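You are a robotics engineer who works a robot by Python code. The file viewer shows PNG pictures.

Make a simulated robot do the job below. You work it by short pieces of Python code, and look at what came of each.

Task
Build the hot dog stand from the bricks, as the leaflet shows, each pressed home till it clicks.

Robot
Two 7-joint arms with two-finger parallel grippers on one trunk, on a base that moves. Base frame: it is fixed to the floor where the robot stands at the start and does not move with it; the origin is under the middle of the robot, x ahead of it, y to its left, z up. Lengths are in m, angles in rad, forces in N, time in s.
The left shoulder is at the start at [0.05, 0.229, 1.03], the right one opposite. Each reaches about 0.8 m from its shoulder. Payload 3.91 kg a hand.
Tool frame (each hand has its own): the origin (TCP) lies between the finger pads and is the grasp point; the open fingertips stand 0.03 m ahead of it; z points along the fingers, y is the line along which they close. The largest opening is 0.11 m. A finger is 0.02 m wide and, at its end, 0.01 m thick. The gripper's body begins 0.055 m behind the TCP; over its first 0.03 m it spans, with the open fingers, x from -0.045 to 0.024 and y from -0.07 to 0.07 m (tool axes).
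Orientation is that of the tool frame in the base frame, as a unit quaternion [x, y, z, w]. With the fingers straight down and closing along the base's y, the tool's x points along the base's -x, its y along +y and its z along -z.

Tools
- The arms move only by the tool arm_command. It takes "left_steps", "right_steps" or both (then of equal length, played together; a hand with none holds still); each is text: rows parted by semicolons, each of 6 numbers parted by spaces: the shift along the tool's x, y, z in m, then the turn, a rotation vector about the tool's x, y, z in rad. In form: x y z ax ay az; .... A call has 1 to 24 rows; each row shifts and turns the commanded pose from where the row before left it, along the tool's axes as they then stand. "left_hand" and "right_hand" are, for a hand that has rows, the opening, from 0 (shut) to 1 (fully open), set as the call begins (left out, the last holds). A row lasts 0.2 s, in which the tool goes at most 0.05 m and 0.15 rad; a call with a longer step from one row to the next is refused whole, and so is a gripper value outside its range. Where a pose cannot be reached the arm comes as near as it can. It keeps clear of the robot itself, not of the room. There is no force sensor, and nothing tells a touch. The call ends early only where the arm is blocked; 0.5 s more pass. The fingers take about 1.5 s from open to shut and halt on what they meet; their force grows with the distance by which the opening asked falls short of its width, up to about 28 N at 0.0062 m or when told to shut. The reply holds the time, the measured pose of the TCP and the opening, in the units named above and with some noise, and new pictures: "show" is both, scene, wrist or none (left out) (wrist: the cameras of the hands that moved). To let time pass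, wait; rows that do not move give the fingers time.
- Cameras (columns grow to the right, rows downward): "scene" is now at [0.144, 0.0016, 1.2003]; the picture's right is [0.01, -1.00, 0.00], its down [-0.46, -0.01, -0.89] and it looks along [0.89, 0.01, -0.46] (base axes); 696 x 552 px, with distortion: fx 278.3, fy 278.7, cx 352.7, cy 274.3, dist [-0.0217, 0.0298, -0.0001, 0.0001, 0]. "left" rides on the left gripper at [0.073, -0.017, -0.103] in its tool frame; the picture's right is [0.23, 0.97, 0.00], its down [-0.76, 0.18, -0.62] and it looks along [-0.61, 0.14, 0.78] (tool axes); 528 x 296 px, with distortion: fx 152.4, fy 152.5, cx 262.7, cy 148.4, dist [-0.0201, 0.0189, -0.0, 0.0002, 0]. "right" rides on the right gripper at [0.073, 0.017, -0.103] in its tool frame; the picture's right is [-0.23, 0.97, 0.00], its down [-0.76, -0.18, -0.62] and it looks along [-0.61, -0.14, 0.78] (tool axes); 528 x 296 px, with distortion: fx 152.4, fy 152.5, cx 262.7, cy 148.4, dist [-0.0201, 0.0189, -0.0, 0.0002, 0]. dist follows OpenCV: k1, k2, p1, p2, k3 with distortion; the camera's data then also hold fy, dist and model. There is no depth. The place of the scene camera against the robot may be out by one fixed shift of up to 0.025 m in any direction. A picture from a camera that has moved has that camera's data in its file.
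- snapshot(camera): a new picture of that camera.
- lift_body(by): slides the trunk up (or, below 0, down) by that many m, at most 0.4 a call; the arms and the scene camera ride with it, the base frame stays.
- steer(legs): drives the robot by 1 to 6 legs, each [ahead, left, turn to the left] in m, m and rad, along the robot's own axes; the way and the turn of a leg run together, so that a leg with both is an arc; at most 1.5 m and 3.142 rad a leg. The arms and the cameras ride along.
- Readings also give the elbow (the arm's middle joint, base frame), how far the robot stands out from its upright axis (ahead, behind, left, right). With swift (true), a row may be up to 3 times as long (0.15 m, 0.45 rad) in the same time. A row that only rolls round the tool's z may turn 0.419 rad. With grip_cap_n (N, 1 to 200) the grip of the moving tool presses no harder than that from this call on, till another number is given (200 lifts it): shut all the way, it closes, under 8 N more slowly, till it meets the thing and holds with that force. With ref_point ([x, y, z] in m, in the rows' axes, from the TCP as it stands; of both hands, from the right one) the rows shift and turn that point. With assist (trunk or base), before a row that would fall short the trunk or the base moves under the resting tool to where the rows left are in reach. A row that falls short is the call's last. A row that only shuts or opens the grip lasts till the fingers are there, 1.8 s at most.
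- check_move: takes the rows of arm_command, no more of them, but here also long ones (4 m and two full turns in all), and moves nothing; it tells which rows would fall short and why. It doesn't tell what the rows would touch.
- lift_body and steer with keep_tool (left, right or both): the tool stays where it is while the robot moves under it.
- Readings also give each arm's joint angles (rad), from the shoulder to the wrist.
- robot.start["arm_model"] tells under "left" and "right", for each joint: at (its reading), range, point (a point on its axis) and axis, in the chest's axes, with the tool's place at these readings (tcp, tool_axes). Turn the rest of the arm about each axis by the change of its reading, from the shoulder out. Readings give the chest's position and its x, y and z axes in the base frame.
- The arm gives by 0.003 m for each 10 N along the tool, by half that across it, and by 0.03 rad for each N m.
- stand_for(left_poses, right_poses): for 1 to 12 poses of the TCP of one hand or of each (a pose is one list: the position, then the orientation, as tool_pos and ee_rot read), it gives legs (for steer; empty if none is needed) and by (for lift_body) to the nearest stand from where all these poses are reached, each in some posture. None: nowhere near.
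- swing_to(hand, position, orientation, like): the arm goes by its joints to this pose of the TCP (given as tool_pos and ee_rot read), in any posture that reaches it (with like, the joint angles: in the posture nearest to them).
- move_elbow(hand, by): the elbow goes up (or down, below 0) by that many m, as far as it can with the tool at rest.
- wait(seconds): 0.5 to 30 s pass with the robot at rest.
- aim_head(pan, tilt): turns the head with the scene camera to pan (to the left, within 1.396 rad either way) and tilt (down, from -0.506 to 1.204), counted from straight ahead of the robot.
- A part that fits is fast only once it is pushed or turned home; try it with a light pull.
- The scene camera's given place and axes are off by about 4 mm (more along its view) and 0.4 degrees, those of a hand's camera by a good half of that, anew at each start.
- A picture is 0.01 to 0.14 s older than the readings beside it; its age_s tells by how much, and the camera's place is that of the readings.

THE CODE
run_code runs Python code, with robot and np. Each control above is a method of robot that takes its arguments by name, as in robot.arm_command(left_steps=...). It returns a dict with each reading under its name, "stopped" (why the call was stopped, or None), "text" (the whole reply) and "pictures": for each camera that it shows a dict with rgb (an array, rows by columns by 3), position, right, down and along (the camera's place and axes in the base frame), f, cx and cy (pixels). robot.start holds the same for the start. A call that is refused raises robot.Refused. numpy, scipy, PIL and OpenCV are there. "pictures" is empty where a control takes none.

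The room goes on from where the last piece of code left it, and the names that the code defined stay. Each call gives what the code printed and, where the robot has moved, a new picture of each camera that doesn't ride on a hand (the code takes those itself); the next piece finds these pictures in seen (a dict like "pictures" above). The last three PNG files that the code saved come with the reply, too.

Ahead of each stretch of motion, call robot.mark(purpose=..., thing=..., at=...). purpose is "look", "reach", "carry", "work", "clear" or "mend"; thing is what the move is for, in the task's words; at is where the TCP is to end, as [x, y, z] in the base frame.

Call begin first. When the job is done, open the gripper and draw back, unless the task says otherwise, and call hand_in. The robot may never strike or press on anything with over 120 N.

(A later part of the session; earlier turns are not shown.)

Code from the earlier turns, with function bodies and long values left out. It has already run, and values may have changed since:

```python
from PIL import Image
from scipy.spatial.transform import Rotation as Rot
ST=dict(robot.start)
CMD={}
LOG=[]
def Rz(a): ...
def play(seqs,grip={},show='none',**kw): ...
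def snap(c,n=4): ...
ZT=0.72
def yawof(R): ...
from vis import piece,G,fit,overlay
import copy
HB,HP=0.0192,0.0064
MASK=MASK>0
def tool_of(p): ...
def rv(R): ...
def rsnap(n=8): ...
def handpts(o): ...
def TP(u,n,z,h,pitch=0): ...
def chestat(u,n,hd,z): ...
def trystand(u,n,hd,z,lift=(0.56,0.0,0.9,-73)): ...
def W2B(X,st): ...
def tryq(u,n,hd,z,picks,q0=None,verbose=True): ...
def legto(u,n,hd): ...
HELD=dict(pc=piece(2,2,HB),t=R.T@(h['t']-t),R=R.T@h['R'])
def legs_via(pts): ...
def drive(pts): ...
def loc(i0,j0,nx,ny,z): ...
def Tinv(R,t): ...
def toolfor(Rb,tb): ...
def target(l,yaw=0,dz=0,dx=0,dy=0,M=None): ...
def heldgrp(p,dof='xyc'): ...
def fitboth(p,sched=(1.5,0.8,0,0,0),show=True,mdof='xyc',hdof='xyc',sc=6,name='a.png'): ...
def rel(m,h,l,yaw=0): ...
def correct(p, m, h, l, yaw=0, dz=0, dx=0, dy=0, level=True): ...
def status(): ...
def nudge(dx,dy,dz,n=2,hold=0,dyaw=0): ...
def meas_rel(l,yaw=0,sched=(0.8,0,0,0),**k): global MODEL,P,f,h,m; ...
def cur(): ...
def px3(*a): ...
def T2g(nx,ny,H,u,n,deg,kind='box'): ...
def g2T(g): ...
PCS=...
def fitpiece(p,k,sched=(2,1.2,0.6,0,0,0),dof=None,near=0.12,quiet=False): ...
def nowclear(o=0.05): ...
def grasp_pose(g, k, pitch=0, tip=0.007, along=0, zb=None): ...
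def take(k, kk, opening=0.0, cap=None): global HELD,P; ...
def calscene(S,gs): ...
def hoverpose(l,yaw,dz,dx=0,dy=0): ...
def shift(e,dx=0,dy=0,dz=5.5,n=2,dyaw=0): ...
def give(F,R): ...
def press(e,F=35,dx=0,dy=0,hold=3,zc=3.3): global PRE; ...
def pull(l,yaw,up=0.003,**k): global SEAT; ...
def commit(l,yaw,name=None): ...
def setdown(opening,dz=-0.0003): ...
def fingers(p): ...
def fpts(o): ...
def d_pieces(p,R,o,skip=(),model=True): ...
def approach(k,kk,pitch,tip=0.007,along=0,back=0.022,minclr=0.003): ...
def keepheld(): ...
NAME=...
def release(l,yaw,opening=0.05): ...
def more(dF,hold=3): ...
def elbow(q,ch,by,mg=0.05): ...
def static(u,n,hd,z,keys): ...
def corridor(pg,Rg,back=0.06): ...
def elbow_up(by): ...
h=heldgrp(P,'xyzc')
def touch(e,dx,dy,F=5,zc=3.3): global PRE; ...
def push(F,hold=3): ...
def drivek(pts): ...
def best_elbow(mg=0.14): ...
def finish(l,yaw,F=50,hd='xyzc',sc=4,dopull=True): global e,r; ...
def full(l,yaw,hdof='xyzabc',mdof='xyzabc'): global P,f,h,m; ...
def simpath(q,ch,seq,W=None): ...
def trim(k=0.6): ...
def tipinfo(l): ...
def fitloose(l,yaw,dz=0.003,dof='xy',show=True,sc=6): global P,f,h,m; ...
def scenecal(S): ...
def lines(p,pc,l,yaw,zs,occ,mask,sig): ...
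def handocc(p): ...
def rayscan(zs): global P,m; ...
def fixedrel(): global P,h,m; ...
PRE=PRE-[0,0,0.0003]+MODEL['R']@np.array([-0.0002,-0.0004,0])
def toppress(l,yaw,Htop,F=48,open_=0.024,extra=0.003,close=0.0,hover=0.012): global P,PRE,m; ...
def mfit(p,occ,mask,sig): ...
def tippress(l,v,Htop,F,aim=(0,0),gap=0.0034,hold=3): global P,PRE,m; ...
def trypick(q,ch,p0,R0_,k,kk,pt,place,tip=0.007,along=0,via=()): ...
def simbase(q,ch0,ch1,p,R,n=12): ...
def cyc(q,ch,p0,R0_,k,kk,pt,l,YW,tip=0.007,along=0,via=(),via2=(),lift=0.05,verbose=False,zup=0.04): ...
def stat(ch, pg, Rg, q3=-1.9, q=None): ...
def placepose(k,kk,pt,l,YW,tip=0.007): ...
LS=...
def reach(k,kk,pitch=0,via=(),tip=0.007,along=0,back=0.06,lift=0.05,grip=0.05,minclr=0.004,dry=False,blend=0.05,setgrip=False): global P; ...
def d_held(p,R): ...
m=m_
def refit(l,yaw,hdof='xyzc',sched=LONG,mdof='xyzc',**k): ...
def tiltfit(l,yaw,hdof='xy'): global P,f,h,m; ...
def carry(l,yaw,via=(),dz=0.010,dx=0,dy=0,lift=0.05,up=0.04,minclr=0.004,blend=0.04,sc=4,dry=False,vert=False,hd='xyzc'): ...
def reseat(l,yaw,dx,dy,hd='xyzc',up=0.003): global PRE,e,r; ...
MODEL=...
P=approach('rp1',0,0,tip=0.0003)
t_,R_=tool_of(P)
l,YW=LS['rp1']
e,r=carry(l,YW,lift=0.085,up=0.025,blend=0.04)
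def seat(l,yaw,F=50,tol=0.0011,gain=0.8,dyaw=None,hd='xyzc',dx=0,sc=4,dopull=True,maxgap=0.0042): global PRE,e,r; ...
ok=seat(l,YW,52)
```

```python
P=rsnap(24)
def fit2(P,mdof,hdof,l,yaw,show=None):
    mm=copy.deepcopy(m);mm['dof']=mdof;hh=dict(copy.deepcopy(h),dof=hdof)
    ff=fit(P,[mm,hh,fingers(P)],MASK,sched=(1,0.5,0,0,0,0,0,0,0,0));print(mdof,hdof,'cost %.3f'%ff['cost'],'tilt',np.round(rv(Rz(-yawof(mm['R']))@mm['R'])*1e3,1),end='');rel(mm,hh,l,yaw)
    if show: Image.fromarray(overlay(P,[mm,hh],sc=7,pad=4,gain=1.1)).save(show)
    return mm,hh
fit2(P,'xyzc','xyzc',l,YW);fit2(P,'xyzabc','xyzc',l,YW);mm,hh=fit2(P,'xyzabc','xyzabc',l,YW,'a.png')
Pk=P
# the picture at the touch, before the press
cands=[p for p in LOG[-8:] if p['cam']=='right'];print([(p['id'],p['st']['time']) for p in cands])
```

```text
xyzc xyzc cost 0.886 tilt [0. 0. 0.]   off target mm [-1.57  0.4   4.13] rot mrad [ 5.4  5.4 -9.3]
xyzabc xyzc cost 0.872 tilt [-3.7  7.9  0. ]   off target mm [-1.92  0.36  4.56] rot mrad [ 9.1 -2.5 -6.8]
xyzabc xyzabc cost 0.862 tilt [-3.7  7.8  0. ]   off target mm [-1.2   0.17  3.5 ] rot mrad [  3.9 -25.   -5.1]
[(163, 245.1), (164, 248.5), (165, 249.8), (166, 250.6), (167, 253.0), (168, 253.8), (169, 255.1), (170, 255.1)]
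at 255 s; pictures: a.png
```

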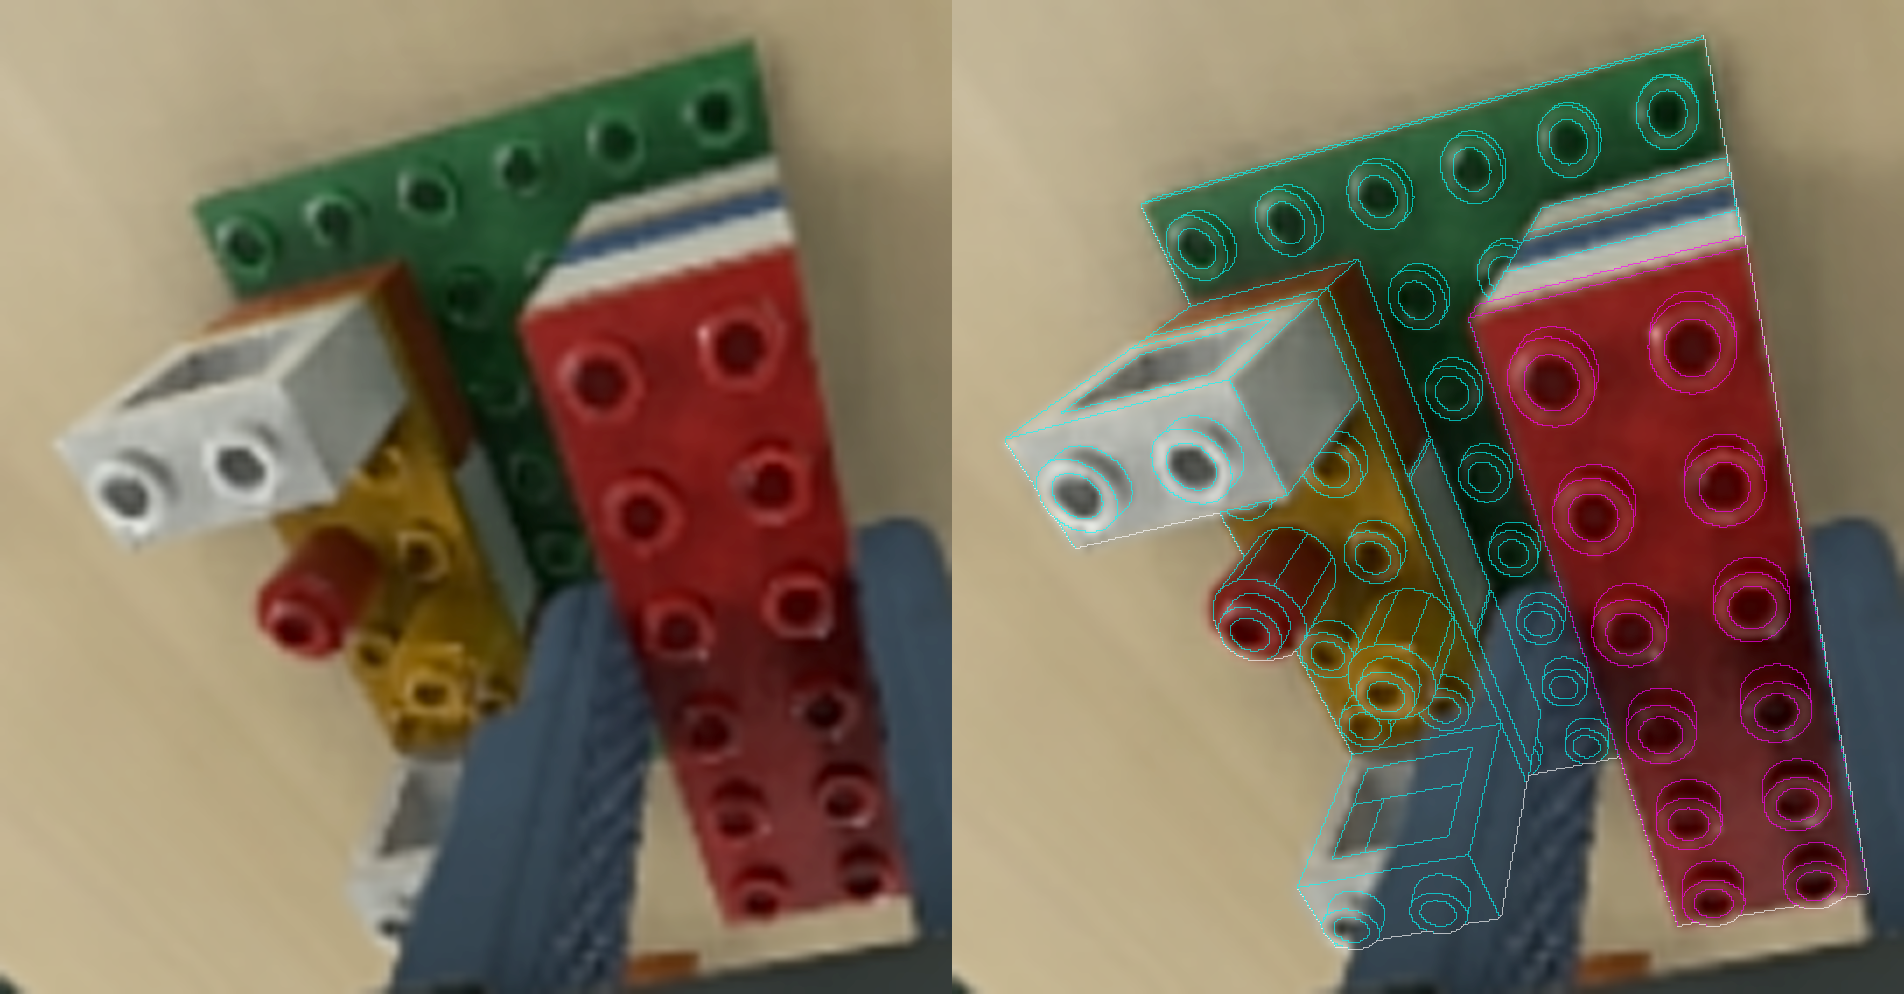

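```python
keepheld();print(HELD['t'])
robot.mark(purpose='mend',thing=NAME[HELD['name']],at=hoverpose(l,YW,0.0034)[0].tolist())
c,C=CMD['right'];PRE=np.r_[PRE[:2],0.8207]
a=PRE+[0,0,0.003];d=MODEL['R']@np.array([1.4,-0.25,0])*1e-3;C2=Rz(0.005)@C;PRE=PRE+d
play({'right':[((c+a)/2,C),(a,C),(a+d,C2),(PRE+[0,0,0.001],C2),(PRE+give(3,C2),C2)]})
e,r=refit(l,YW,show=True,sc=5);fit2(P,'xyzabc','xyzc',l,YW);status()
```

```text
[0.     0.0004 0.0266]
right at [0.8606 0.3227 0.8222] err mm [0.8 1.  2.4] rot mrad [ 5. -6. -2.] open 0.0309 t 256.4
model [0.8301 0.3324 0.7211] yaw -1.9176 | held in tool [ 0.03  0.41 26.66] | cost 0.91 step 0.01
   off target mm [-1.51  0.47  4.04] rot mrad [ 3.7  6.5 -8.9]
xyzabc xyzc cost 0.896 tilt [-3.4  8.3  0. ]   off target mm [-1.87  0.43  4.52] rot mrad [ 7.2 -1.7 -6.8]
t 256.4 err [0.8 1.  2.4] [ 5. -6. -2.] q [1.15, 1.286, -1.805, 1.772, -1.859, 0.972, 0.211] chest [0.3203, 0.3224, 1.2304]
at 256 s; pictures: scene, a.png
```

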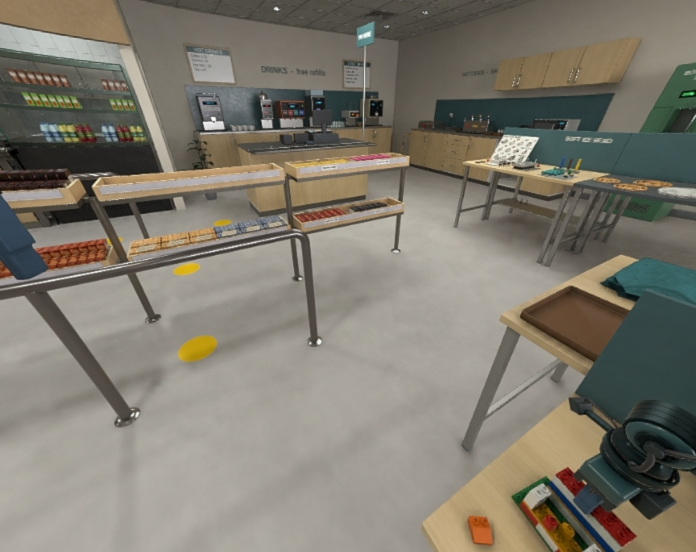

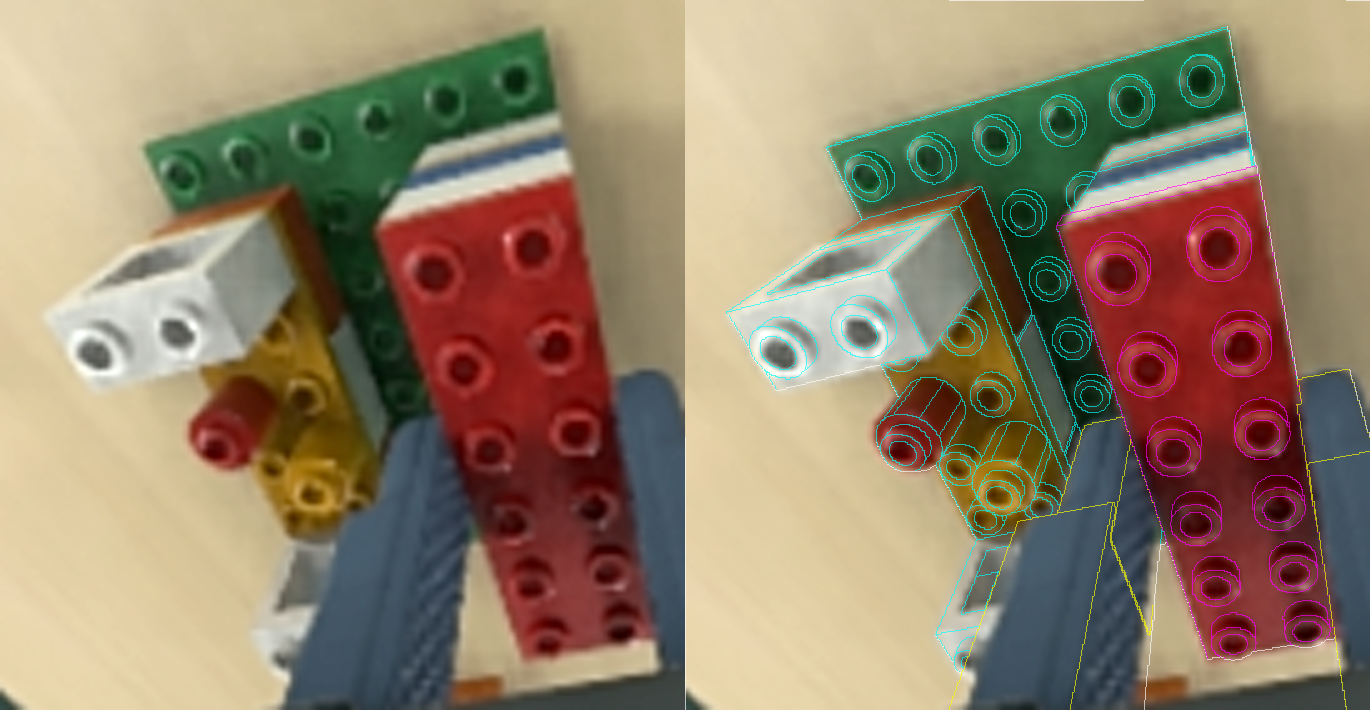

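```python
c,C=CMD['right'];play({'right':[(PRE+[0,0,0.0025],C),(PRE+[0,0,0.005],C)]})
e,r=refit(l,YW,show=True,sc=5);fit2(P,'xyzabc','xyzc',l,YW);fit2(P,'xyzabc','xyzabc',l,YW);status()
```

```text
right at [0.8603 0.3219 0.8253] err mm [ 0.5  0.2 -0.4] rot mrad [ 2. -5. -2.] open 0.0309 t 257.1
model [0.8298 0.3314 0.724 ] yaw -1.9185 | held in tool [ 0.02  0.43 26.64] | cost 0.89 step 0.04
   off target mm [-1.64  0.52  4.25] rot mrad [ 4.2  3.7 -8.1]
xyzabc xyzc cost 0.882 tilt [-2.7  4.4  0. ]   off target mm [-1.84  0.49  4.54] rot mrad [ 6.9 -0.7 -6.6]
xyzabc xyzabc cost 0.873 tilt [-2.6  4.3  0. ]   off target mm [-1.08  0.28  3.42] rot mrad [  2.1 -25.1  -4.6]
t 257.1 err [ 0.5  0.2 -0.4] [ 2. -5. -2.] q [1.157, 1.295, -1.799, 1.782, -1.855, 0.984, 0.209] chest [0.3207, 0.3224, 1.2303]
at 257 s; pictures: scene, a.png
```

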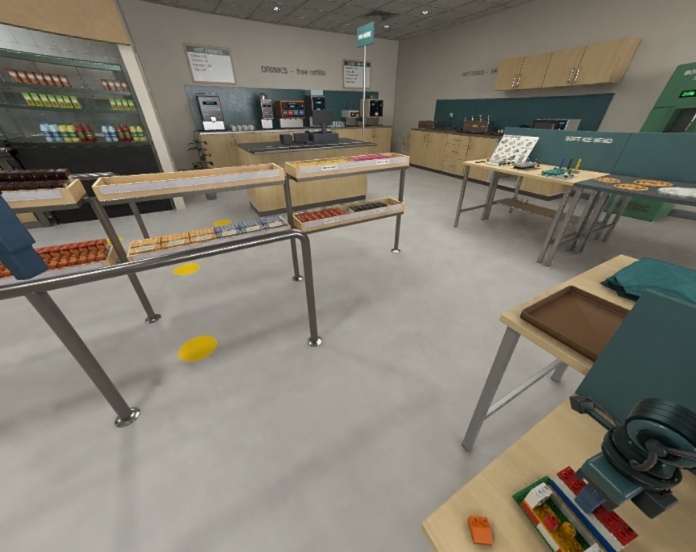

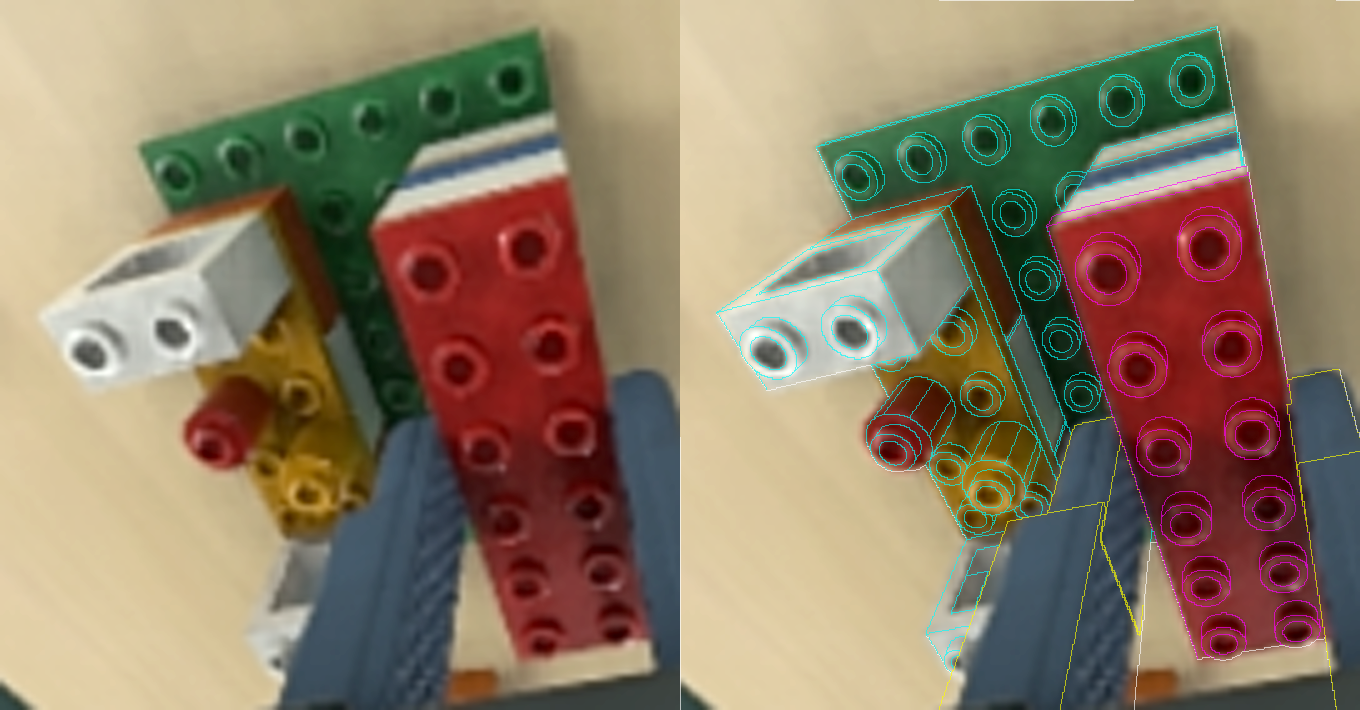

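```python
A=[LOG[i]['rgb'][10:175,180:330] for i in(168,169,len(LOG)-1)]
Image.fromarray(np.hstack([np.array(Image.fromarray(a).resize((150*4,165*4),Image.BICUBIC)) for a in A])).save('a.png')
for t0_ in([-0.0008,0.0001,0.0306],[0,0.0004,0.0266],[-0.0004,0.0002,0.0286]):
    t_,R_=tool_of(P);hh=dict(pcs=[HELD['pc']],t=t_+R_@np.array(t0_),R=R_@HELD['R'],dof='xyc')
    ff=fit(P,[dict(m,dof=''),hh,fingers(P)],MASK,sched=(1,0.5,0,0,0,0,0));print(np.round(R_.T@(hh['t']-t_)*1e3,2),ff['cost'],end='');rel(m,hh,l,YW)
S=scenecal(snap('scene',24))
Image.fromarray(S['rgb'][450:552,510:650]).resize((140*9,102*9),Image.LANCZOS).save('s.png')
```

```text
[-1.74 -0.28 30.59] 0.8626812274821816   off target mm [ 0.1  -0.18  0.28] rot mrad [  4.2   3.7 -10.2]
[ 0.06  0.41 26.6 ] 0.7539917238013264   off target mm [-1.67  0.51  4.29] rot mrad [ 4.2  3.7 -8.3]
[-0.8  0.1 28.6] 0.8030173839742889   off target mm [-0.83  0.2   2.29] rot mrad [ 4.2  3.7 -9.7]
at 257 s; pictures: a.png, s.png
```

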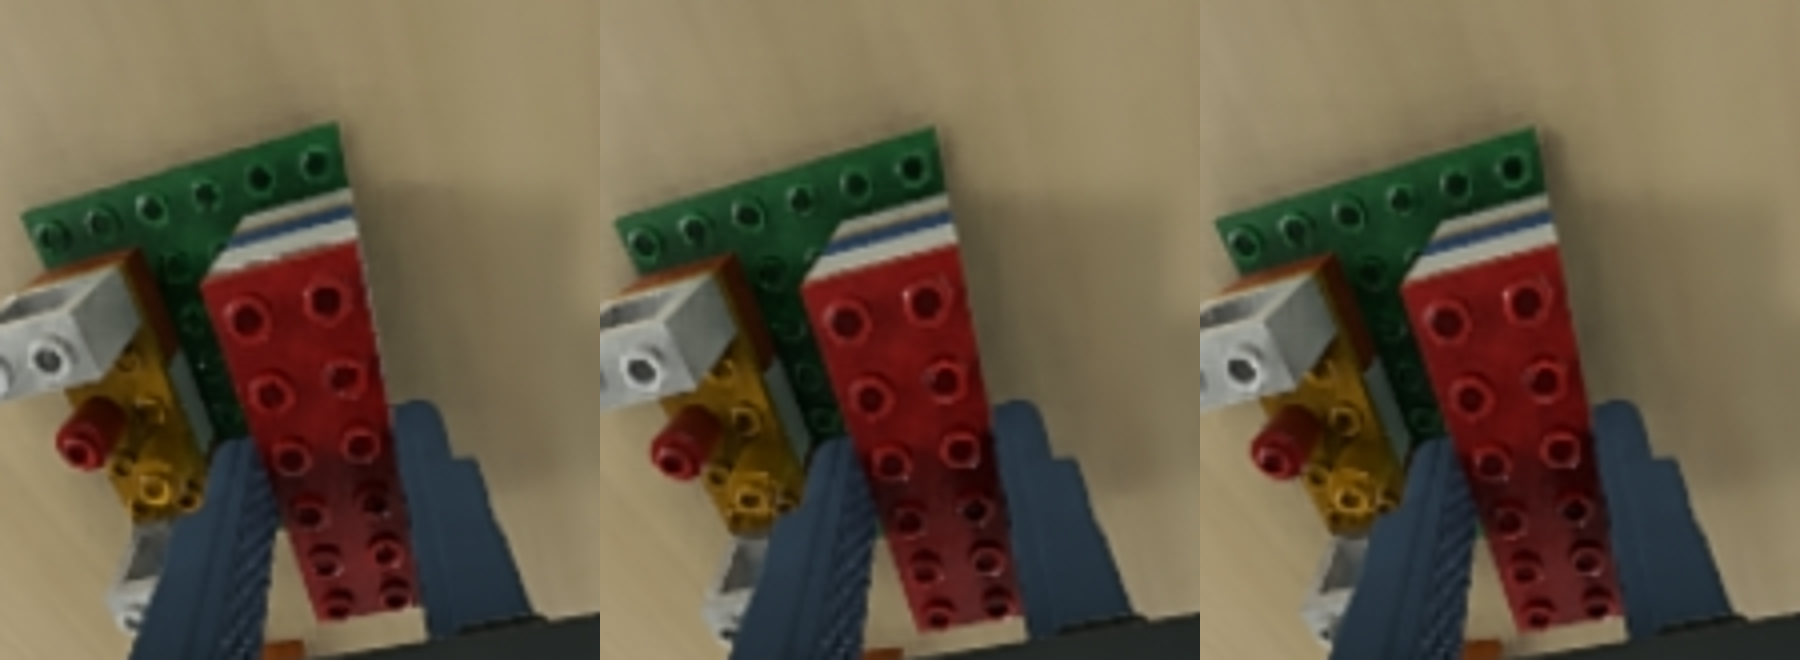

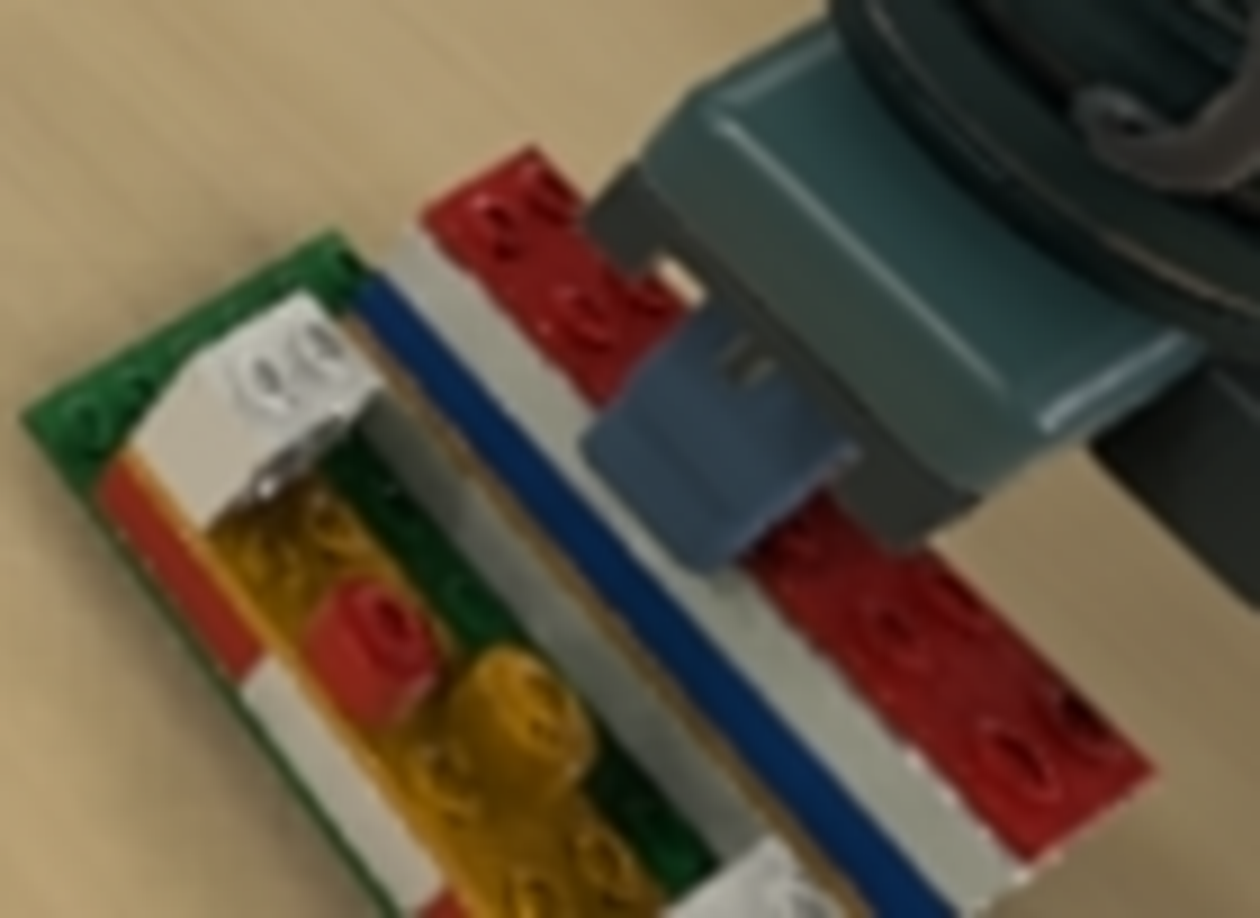

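```python
robot.mark(purpose='mend',thing=NAME[HELD['name']],at=(hoverpose(l,YW,0.012,0.016)[0]).tolist())
SEAT=np.r_[PRE[:2],0.8215];setdown(0.044)
c,C=CMD['right'];ex=MODEL['R'][:,0]
play({'right':[(c+[0,0,0.008],C),(c+[0,0,0.019]+ex*0.006,C)]})
play({'right':[(c+[0,0,0.021]+ex*0.013,C),(c+[0,0,0.021]+ex*0.017,C),(c+[0,0,0.021]+ex*0.017,C)]},{'right':0.006})
def platefit(l,yaw,dof='xyzabc',starts=((0,0),(0.002,-0.04),(0.002,0.04)),show='a.png',sc=5):
    global P,m,h
    P=rsnap(16);best=None
    for dz,pit in starts:
        mm=copy.deepcopy(MODEL);mm['dof']='xyzc';Rb,tb=target(l,yaw,dz);hh=dict(pcs=[HELD['pc']],t=tb,R=Rot.from_rotvec(MODEL['R'][:,1]*pit).as_matrix()@Rb,dof=dof)
        ff=fit(P,[mm,hh,fingers(P)],MASK,sched=(1.5,1,0.5,0,0,0,0,0,0));print(round(ff['cost'],3),end='');rel(mm,hh,l,yaw)
        if best is None or ff['cost']<best[0]: best=(ff['cost'],mm,hh)
    _,m,h=best;print('model',m['t'],yawof(m['R']))
    MODEL['t']=np.r_[m['t'][:2],ZT];MODEL['R']=Rz(yawof(m['R']))
    if show: Image.fromarray(overlay(P,[m,h,fingers(P)],sc=sc,pad=4)).save(show)
platefit(l,YW);v=tipinfo(l);print(ST['right_opening'])
```

```text
right at [0.861  0.3231 0.8211] err mm [ 1.2  1.4 -0.1] rot mrad [ 5. -6. -2.] open 0.0309 t 257.6
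right at [0.8594 0.3223 0.822 ] err mm [-0.4  0.6  0.8] rot mrad [ 2. -5.  5.] open 0.0438 t 258.1
right at [0.8588 0.3172 0.8397] err mm [ 1.   1.2 -0.5] rot mrad [ 2. -5.  5.] open 0.0438 t 259.0
right at [0.8547 0.3078 0.8438] err mm [0.7 2.1 1.6] rot mrad [ 2. -5.  5.] open 0.0056 t 259.7
0.832   off target mm [-0.7   0.16  3.29] rot mrad [-14.5 -12.2  -2.2]
0.832   off target mm [-0.7   0.16  3.29] rot mrad [-14.6 -12.1  -2.3]
0.832   off target mm [-0.69  0.15  3.29] rot mrad [-14.2 -12.1  -2.4]
model [0.8309 0.333  0.7207] -1.922505115840663
tip in model [15.3 -0.8 22.7]
0.0056
at 260 s; pictures: scene, a.png
```

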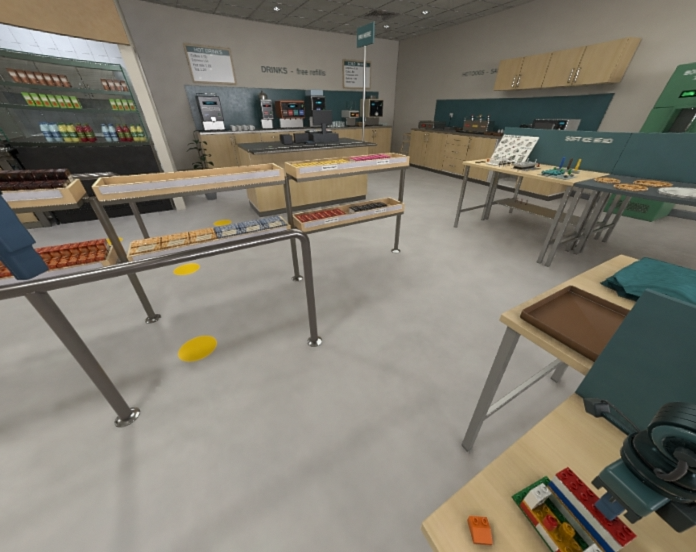

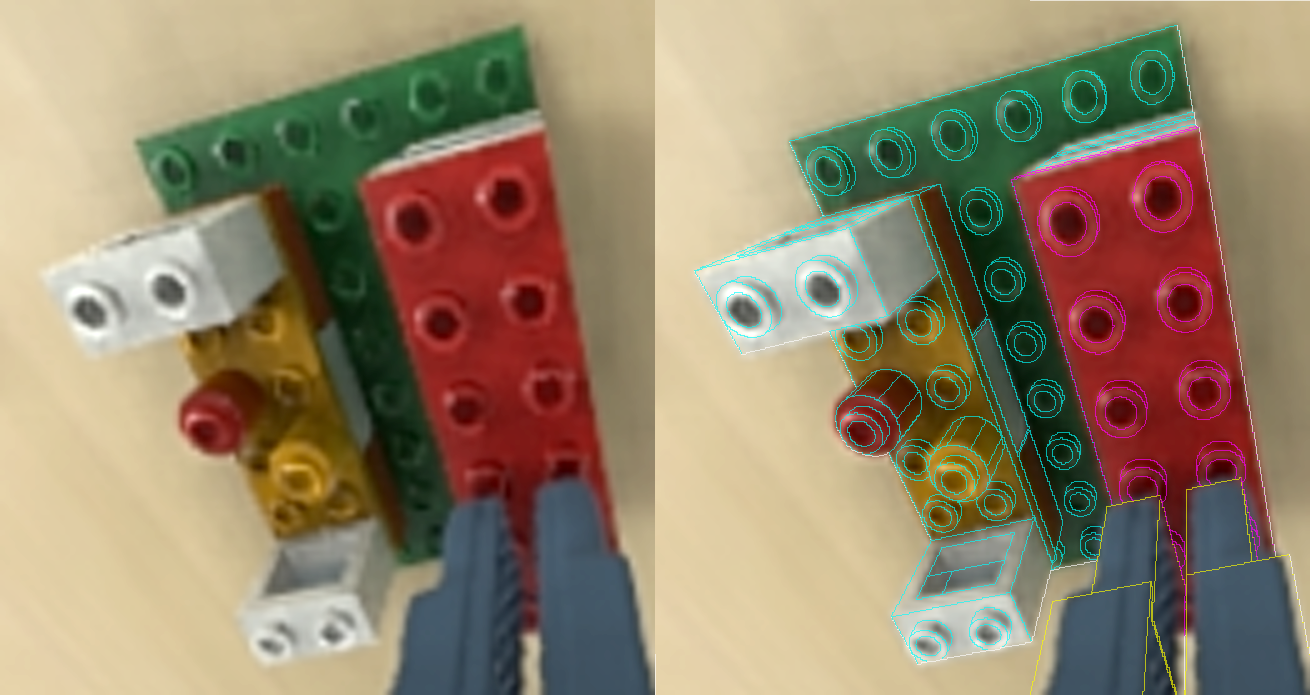

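```python
robot.mark(purpose='work',thing=NAME[HELD['name']],at=(MODEL['t']+MODEL['R']@l+[0,0,HP+0.0345]).tolist())
def tippress(l,yaw,v,Htop,F,aim=(0,0),gap=0.0034,hold=3):
    global PRE
    c,C=CMD['right'];a=c+MODEL['R']@np.array([aim[0]-v[0],aim[1]-v[1],0]);dz=v[2]-(Htop+0.0045+gap);PRE=a-[0,0,dz]
    play({'right':[(c+(a-c)*0.6-[0,0,dz*0.15],C),(a-[0,0,dz*0.55],C),(PRE,C)]+[(PRE+give(F*s,C),C) for s in(0.3,0.7,1)]+[(PRE+give(F,C),C)]*hold})
    platefit(l,yaw,dof='xyzc',starts=((0,0),(0.003,0)));return tipinfo(l)
v=tippress(l,YW,v,HP,58,aim=(0.001,0))
```

```text
right at [0.8587 0.3194 0.8313] err mm [-1.   0.6 14.9] rot mrad [-1. -5.  5.] open 0.0056 t 261.5
0.856   off target mm [-0.36  0.31  0.9 ] rot mrad [ 0.   0.  -4.9]
0.857   off target mm [-0.33  0.31  0.83] rot mrad [ 0.   0.  -4.9]
model [0.8288 0.3327 0.7204] -1.918449277131256
tip in model [ 2.2  0.8 10.5]
at 262 s; pictures: scene, a.png
```

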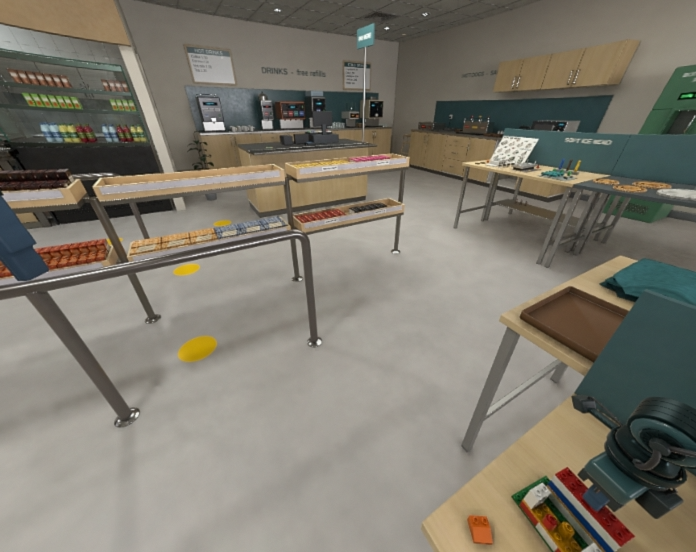

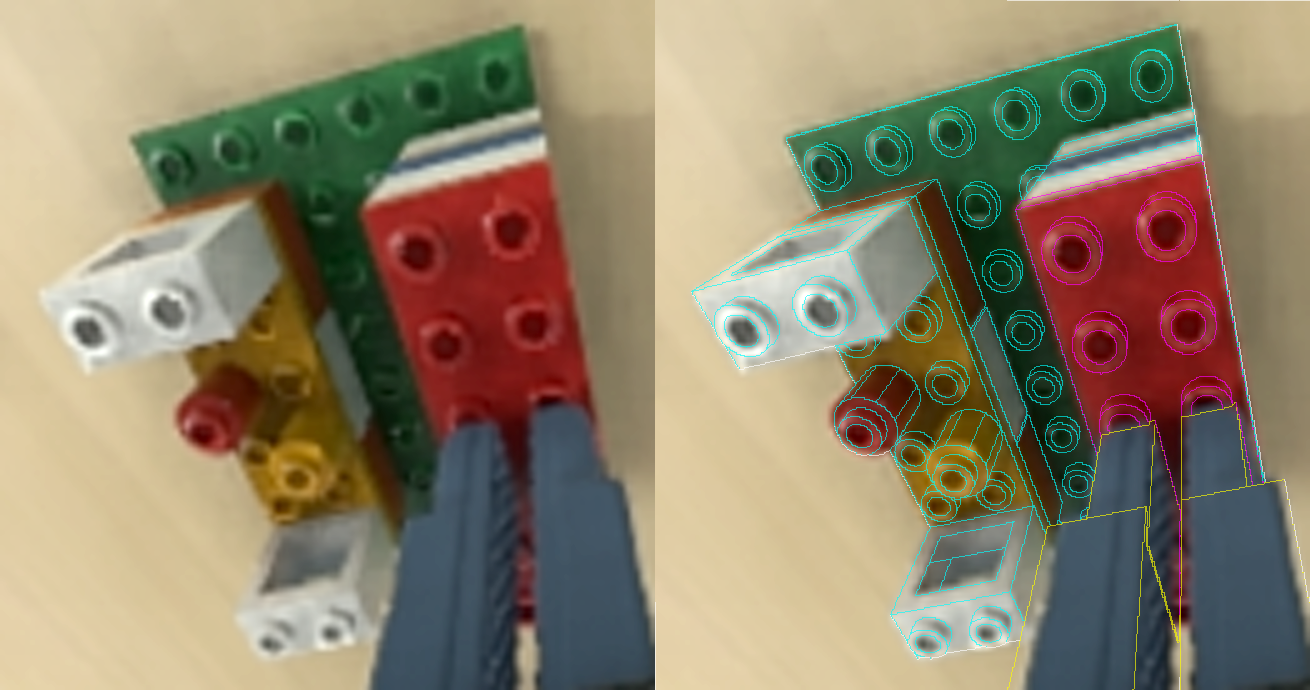

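```python
c,C=CMD['right'];ex=MODEL['R'][:,0]
robot.mark(purpose='clear',thing=NAME[HELD['name']],at=(PRE+[0,0,0.03]+ex*0.03).tolist())
play({'right':[(PRE-[0,0,0.008],C),(PRE+[0,0,0.004],C)]})
play({'right':[(PRE+[0,0,0.018]+ex*0.01,C),(PRE+[0,0,0.025]+ex*0.028,C),(PRE+[0,0,0.025]+ex*0.035,C)]},{'right':0.048})
platefit(l,YW)
platefit(l,YW,dof='xyzc',starts=((0,0),))
S=scenecal(snap('scene',24))
Image.fromarray(S['rgb'][450:552,510:650]).resize((140*9,102*9),Image.LANCZOS).save('s.png')
```

```text
right at [0.8603 0.3203 0.8375] err mm [ 0.6  1.5 -0.3] rot mrad [ 2. -5.  5.] open 0.0056 t 262.4
right at [0.8479 0.2851 0.8594] err mm [ 0.1 -0.8  0.6] rot mrad [ 2. -5. -2.] open 0.048 t 263.4
0.893   off target mm [-0.32 -0.13  0.46] rot mrad [-28.1   7.3  -2.7]
0.976   off target mm [ 0.02 -0.55 -3.41] rot mrad [ 282.3 -123.    44.4]
<string>:35: RuntimeWarning: divide by zero encountered in divide
<string>:35: RuntimeWarning: invalid value encountered in multiply
1.003   off target mm [-0.31  0.01  1.35] rot mrad [377.9  11.9  -2.3]
model [0.8305 0.3304 0.7197] -1.9217862981330416
0.909   off target mm [-0.28  0.09  0.48] rot mrad [ 0.   0.  -2.3]
model [0.8305 0.3304 0.7197] -1.9216315513949105
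at 263 s; pictures: scene, a.png, s.png
```

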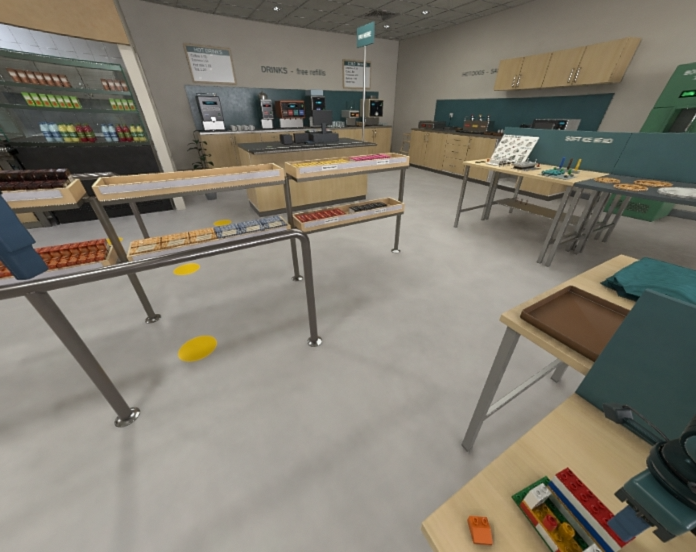

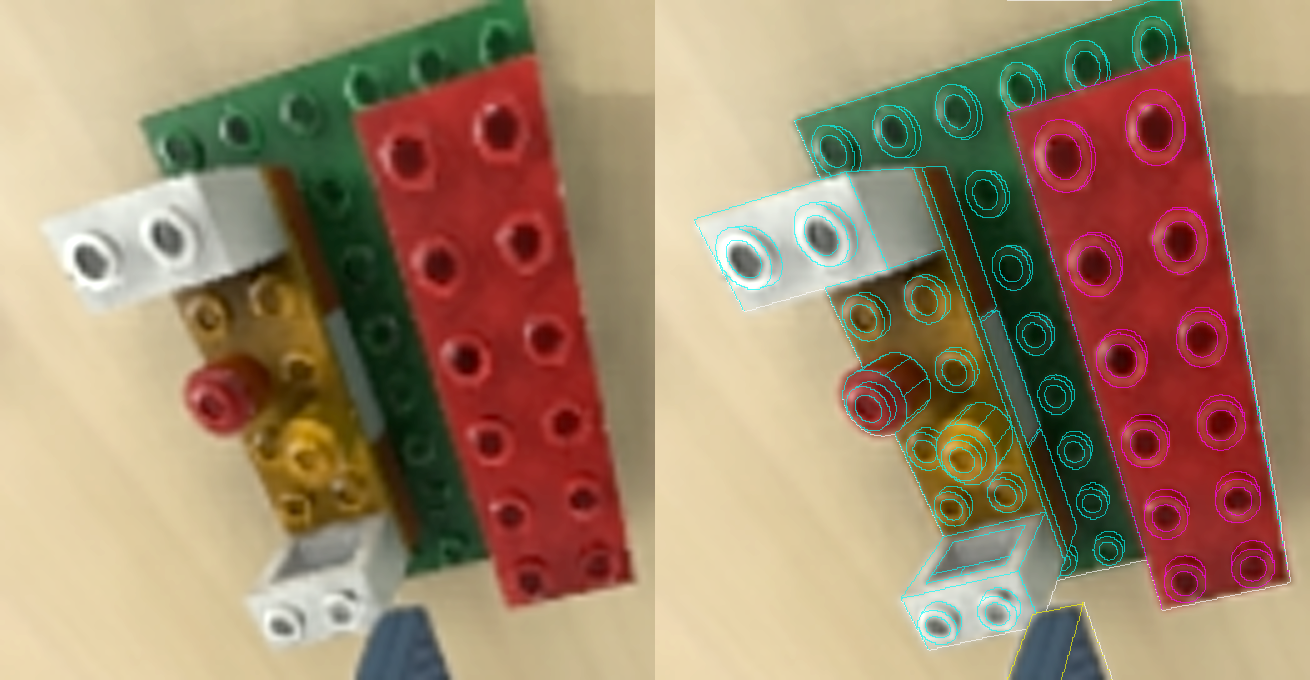

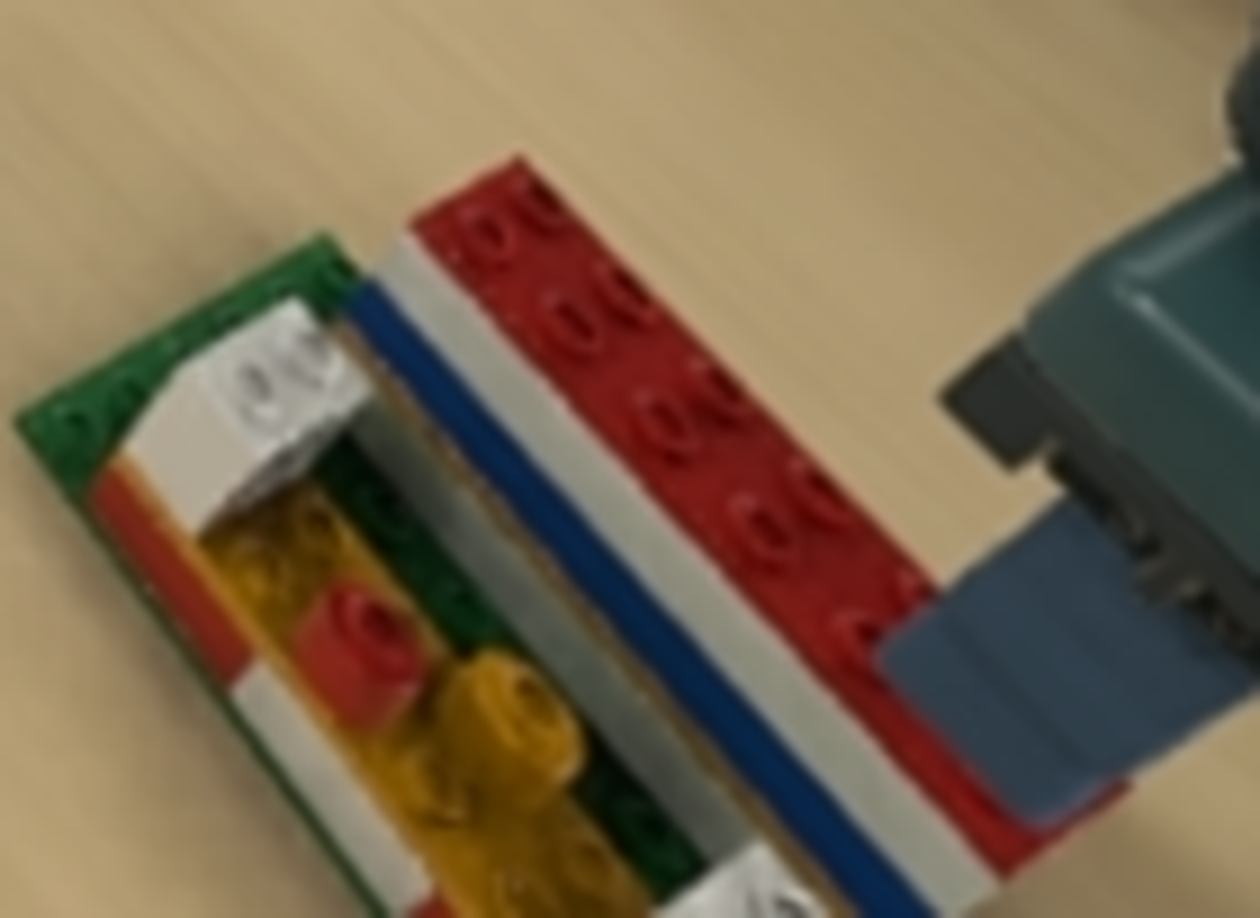

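```python
commit(l,YW)
for pt in(0,3): reach('rp2',0,pt,tip=0.0003,lift=0,dry=True)
```

```text
to rp2 err 0 0 clr(armL,armP,handL,handP) [ 84.  19. 100.  20.] lim j4 0.60 q [ 0.96  1.34 -1.78  0.81 -1.04  0.91 -2.24] dq 0.16
down err 0 0 clr(armL,armP,handL,handP) [ 48.  19. 120.  20.] lim j4 0.43 q [ 0.77  1.11 -1.74  0.46 -0.83  0.9  -2.43] dq 0.10
h -31.712471912390313 {'rp2': 9.3}
room on the way {}
to rp2 err 0 0 clr(armL,armP,handL,handP) [84. 31. 99. 27.] lim j4 0.60 q [ 0.99  1.37 -1.8   0.91 -1.16  0.86 -2.12] dq 0.16
down err 0 0 clr(armL,armP,handL,handP) [ 51.  28. 117.  24.] lim j4 0.57 q [ 0.8   1.17 -1.77  0.6  -0.93  0.81 -2.31] dq 0.09
h -31.71247191239032 {'rp2': 9.3}
room on the way {}
at 263 s; pictures: none, as the robot has not moved
```

```python
reach('rp2',0,1,tip=0.0002,lift=0,back=0.05)
P=approach('rp2',0,1,tip=0.0002);status();nowclear()
fitpiece(P,'rp2',dof='xyzc',sched=(0.6,0,0,0,0,0));t_,R_=tool_of(P);print('free depth',R_.T@(PCS['rp2']['t']-t_)*1e3);PCS['rp2']['t'][2]=ZT
```

```text
to rp2 err 0 0 clr(armL,armP,handL,handP) [79. 23. 99. 22.] lim j4 0.60 q [ 0.94  1.32 -1.78  0.81 -1.05  0.88 -2.22] dq 0.16
down err 0 0 clr(armL,armP,handL,handP) [ 49.  22. 119.  22.] lim j4 0.48 q [ 0.77  1.13 -1.74  0.52 -0.86  0.87 -2.39] dq 0.10
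h -31.71247191239032 {'rp2': 9.3}
room on the way {'M:rp1': 19.3}
right at [1.0361 0.079  0.8012] err mm [0.8 0.7 0.8] rot mrad [5. 0. 6.] open 0.048 t 265.8
t 265.8 err [0.8 0.7 0.8] [5. 0. 6.] q [0.942, 1.323, -1.791, 0.808, -1.038, 0.878, -2.232] chest [0.3205, 0.3229, 1.2318]
clear now (armL,armP,handL,handP) [ 80.  23. 125.  22.]
rp2 [0.3311 0.472 ] 58.2 z 0.7200 cost 0.48 step 0.02
 err 0 0 clr(armL,armP,handL,handP) [ 49.  22. 118.  22.] lim j4 0.48 q [ 0.77  1.13 -1.75  0.51 -0.85  0.86 -2.39] dq 0.10
finger room {'rp2': 8.3}
right at [1.0355 0.0778 0.7494] err mm [ 0.2  1.  -1. ] rot mrad [ 2. -1.  6.] open 0.048 t 266.9
rp2 [0.3309 0.4715] 58.2 z 0.7200 cost 0.50 step 0.05
in tool [-0.  -1.1 29.4]
t 266.9 err [ 0.2  1.  -1. ] [ 2. -1.  6.] q [0.77, 1.138, -1.733, 0.524, -0.866, 0.864, -2.389] chest [0.3205, 0.3229, 1.2318]
clear now (armL,armP,handL,handP) [ 50.  22. 118.  22.]
rp2 [0.3316 0.472 ] 58.2 z 0.7185 cost 0.47 step 0.02
free depth [-0.7557 -1.3829 30.9325]
at 267 s; pictures: scene, a.png
```

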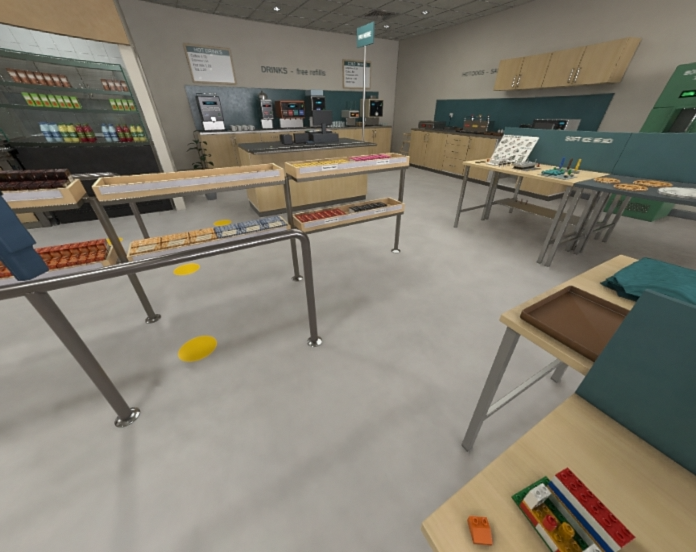

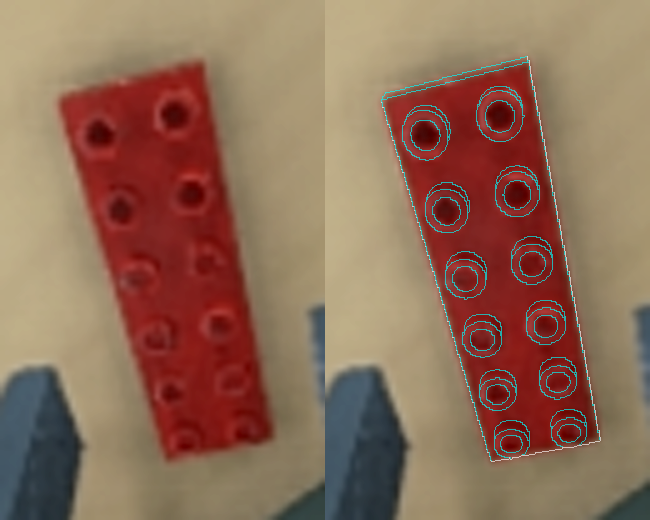

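```python
take('rp2',0)
HELD['t'][2]=0.0305;HELD['t'][0]=-0.0006
l,YW=LS['rp2'];e,r=carry(l,YW,lift=0.08,up=0.03,blend=0.04,sc=5)
```

```text
right at [1.0358 0.0776 0.7496] err mm [ 0.5  0.8 -0.8] rot mrad [ 4. -1.  6.] open 0.0307 t 267.6
rp2 [0.3293 0.4716] 58.5 z 0.7200 cost 0.52 step 0.03
yaw vs hand mrad -0.6
in tool [ 1.08  0.23 29.59]
carry err 0 0 clr(armL,armP,handL,handP) [ 55.  22. 101.  22.] lim j4 0.51 q [ 1.12  1.25 -1.79  1.95 -1.98  1.06  0.44] dq 0.16
h -98.02233025885084 room at seat {'M:rround': 15.5, 'M:yround': 15.8}
load room on the way {'M:rp1': 17.8} fingers {} leaflet 127 panel 25
right at [0.802  0.3441 0.8316] err mm [1.5 1.6 0.7] rot mrad [-0. -3.  1.] open 0.0307 t 270.8
t 270.8 err [1.5 1.6 0.7] [-0. -3.  1.] q [1.143, 1.253, -1.803, 1.957, -1.979, 1.061, 0.447] chest [0.3223, 0.3226, 1.2297]
model [0.8315 0.3331 0.7203] yaw -1.9198 | held in tool [ 0.79  0.14 30.53] | cost 0.77 step 0.01
   off target mm [-0.6   0.88 10.37] rot mrad [ 2.8  1.  -0.4]
at 271 s; pictures: scene, a.png
```

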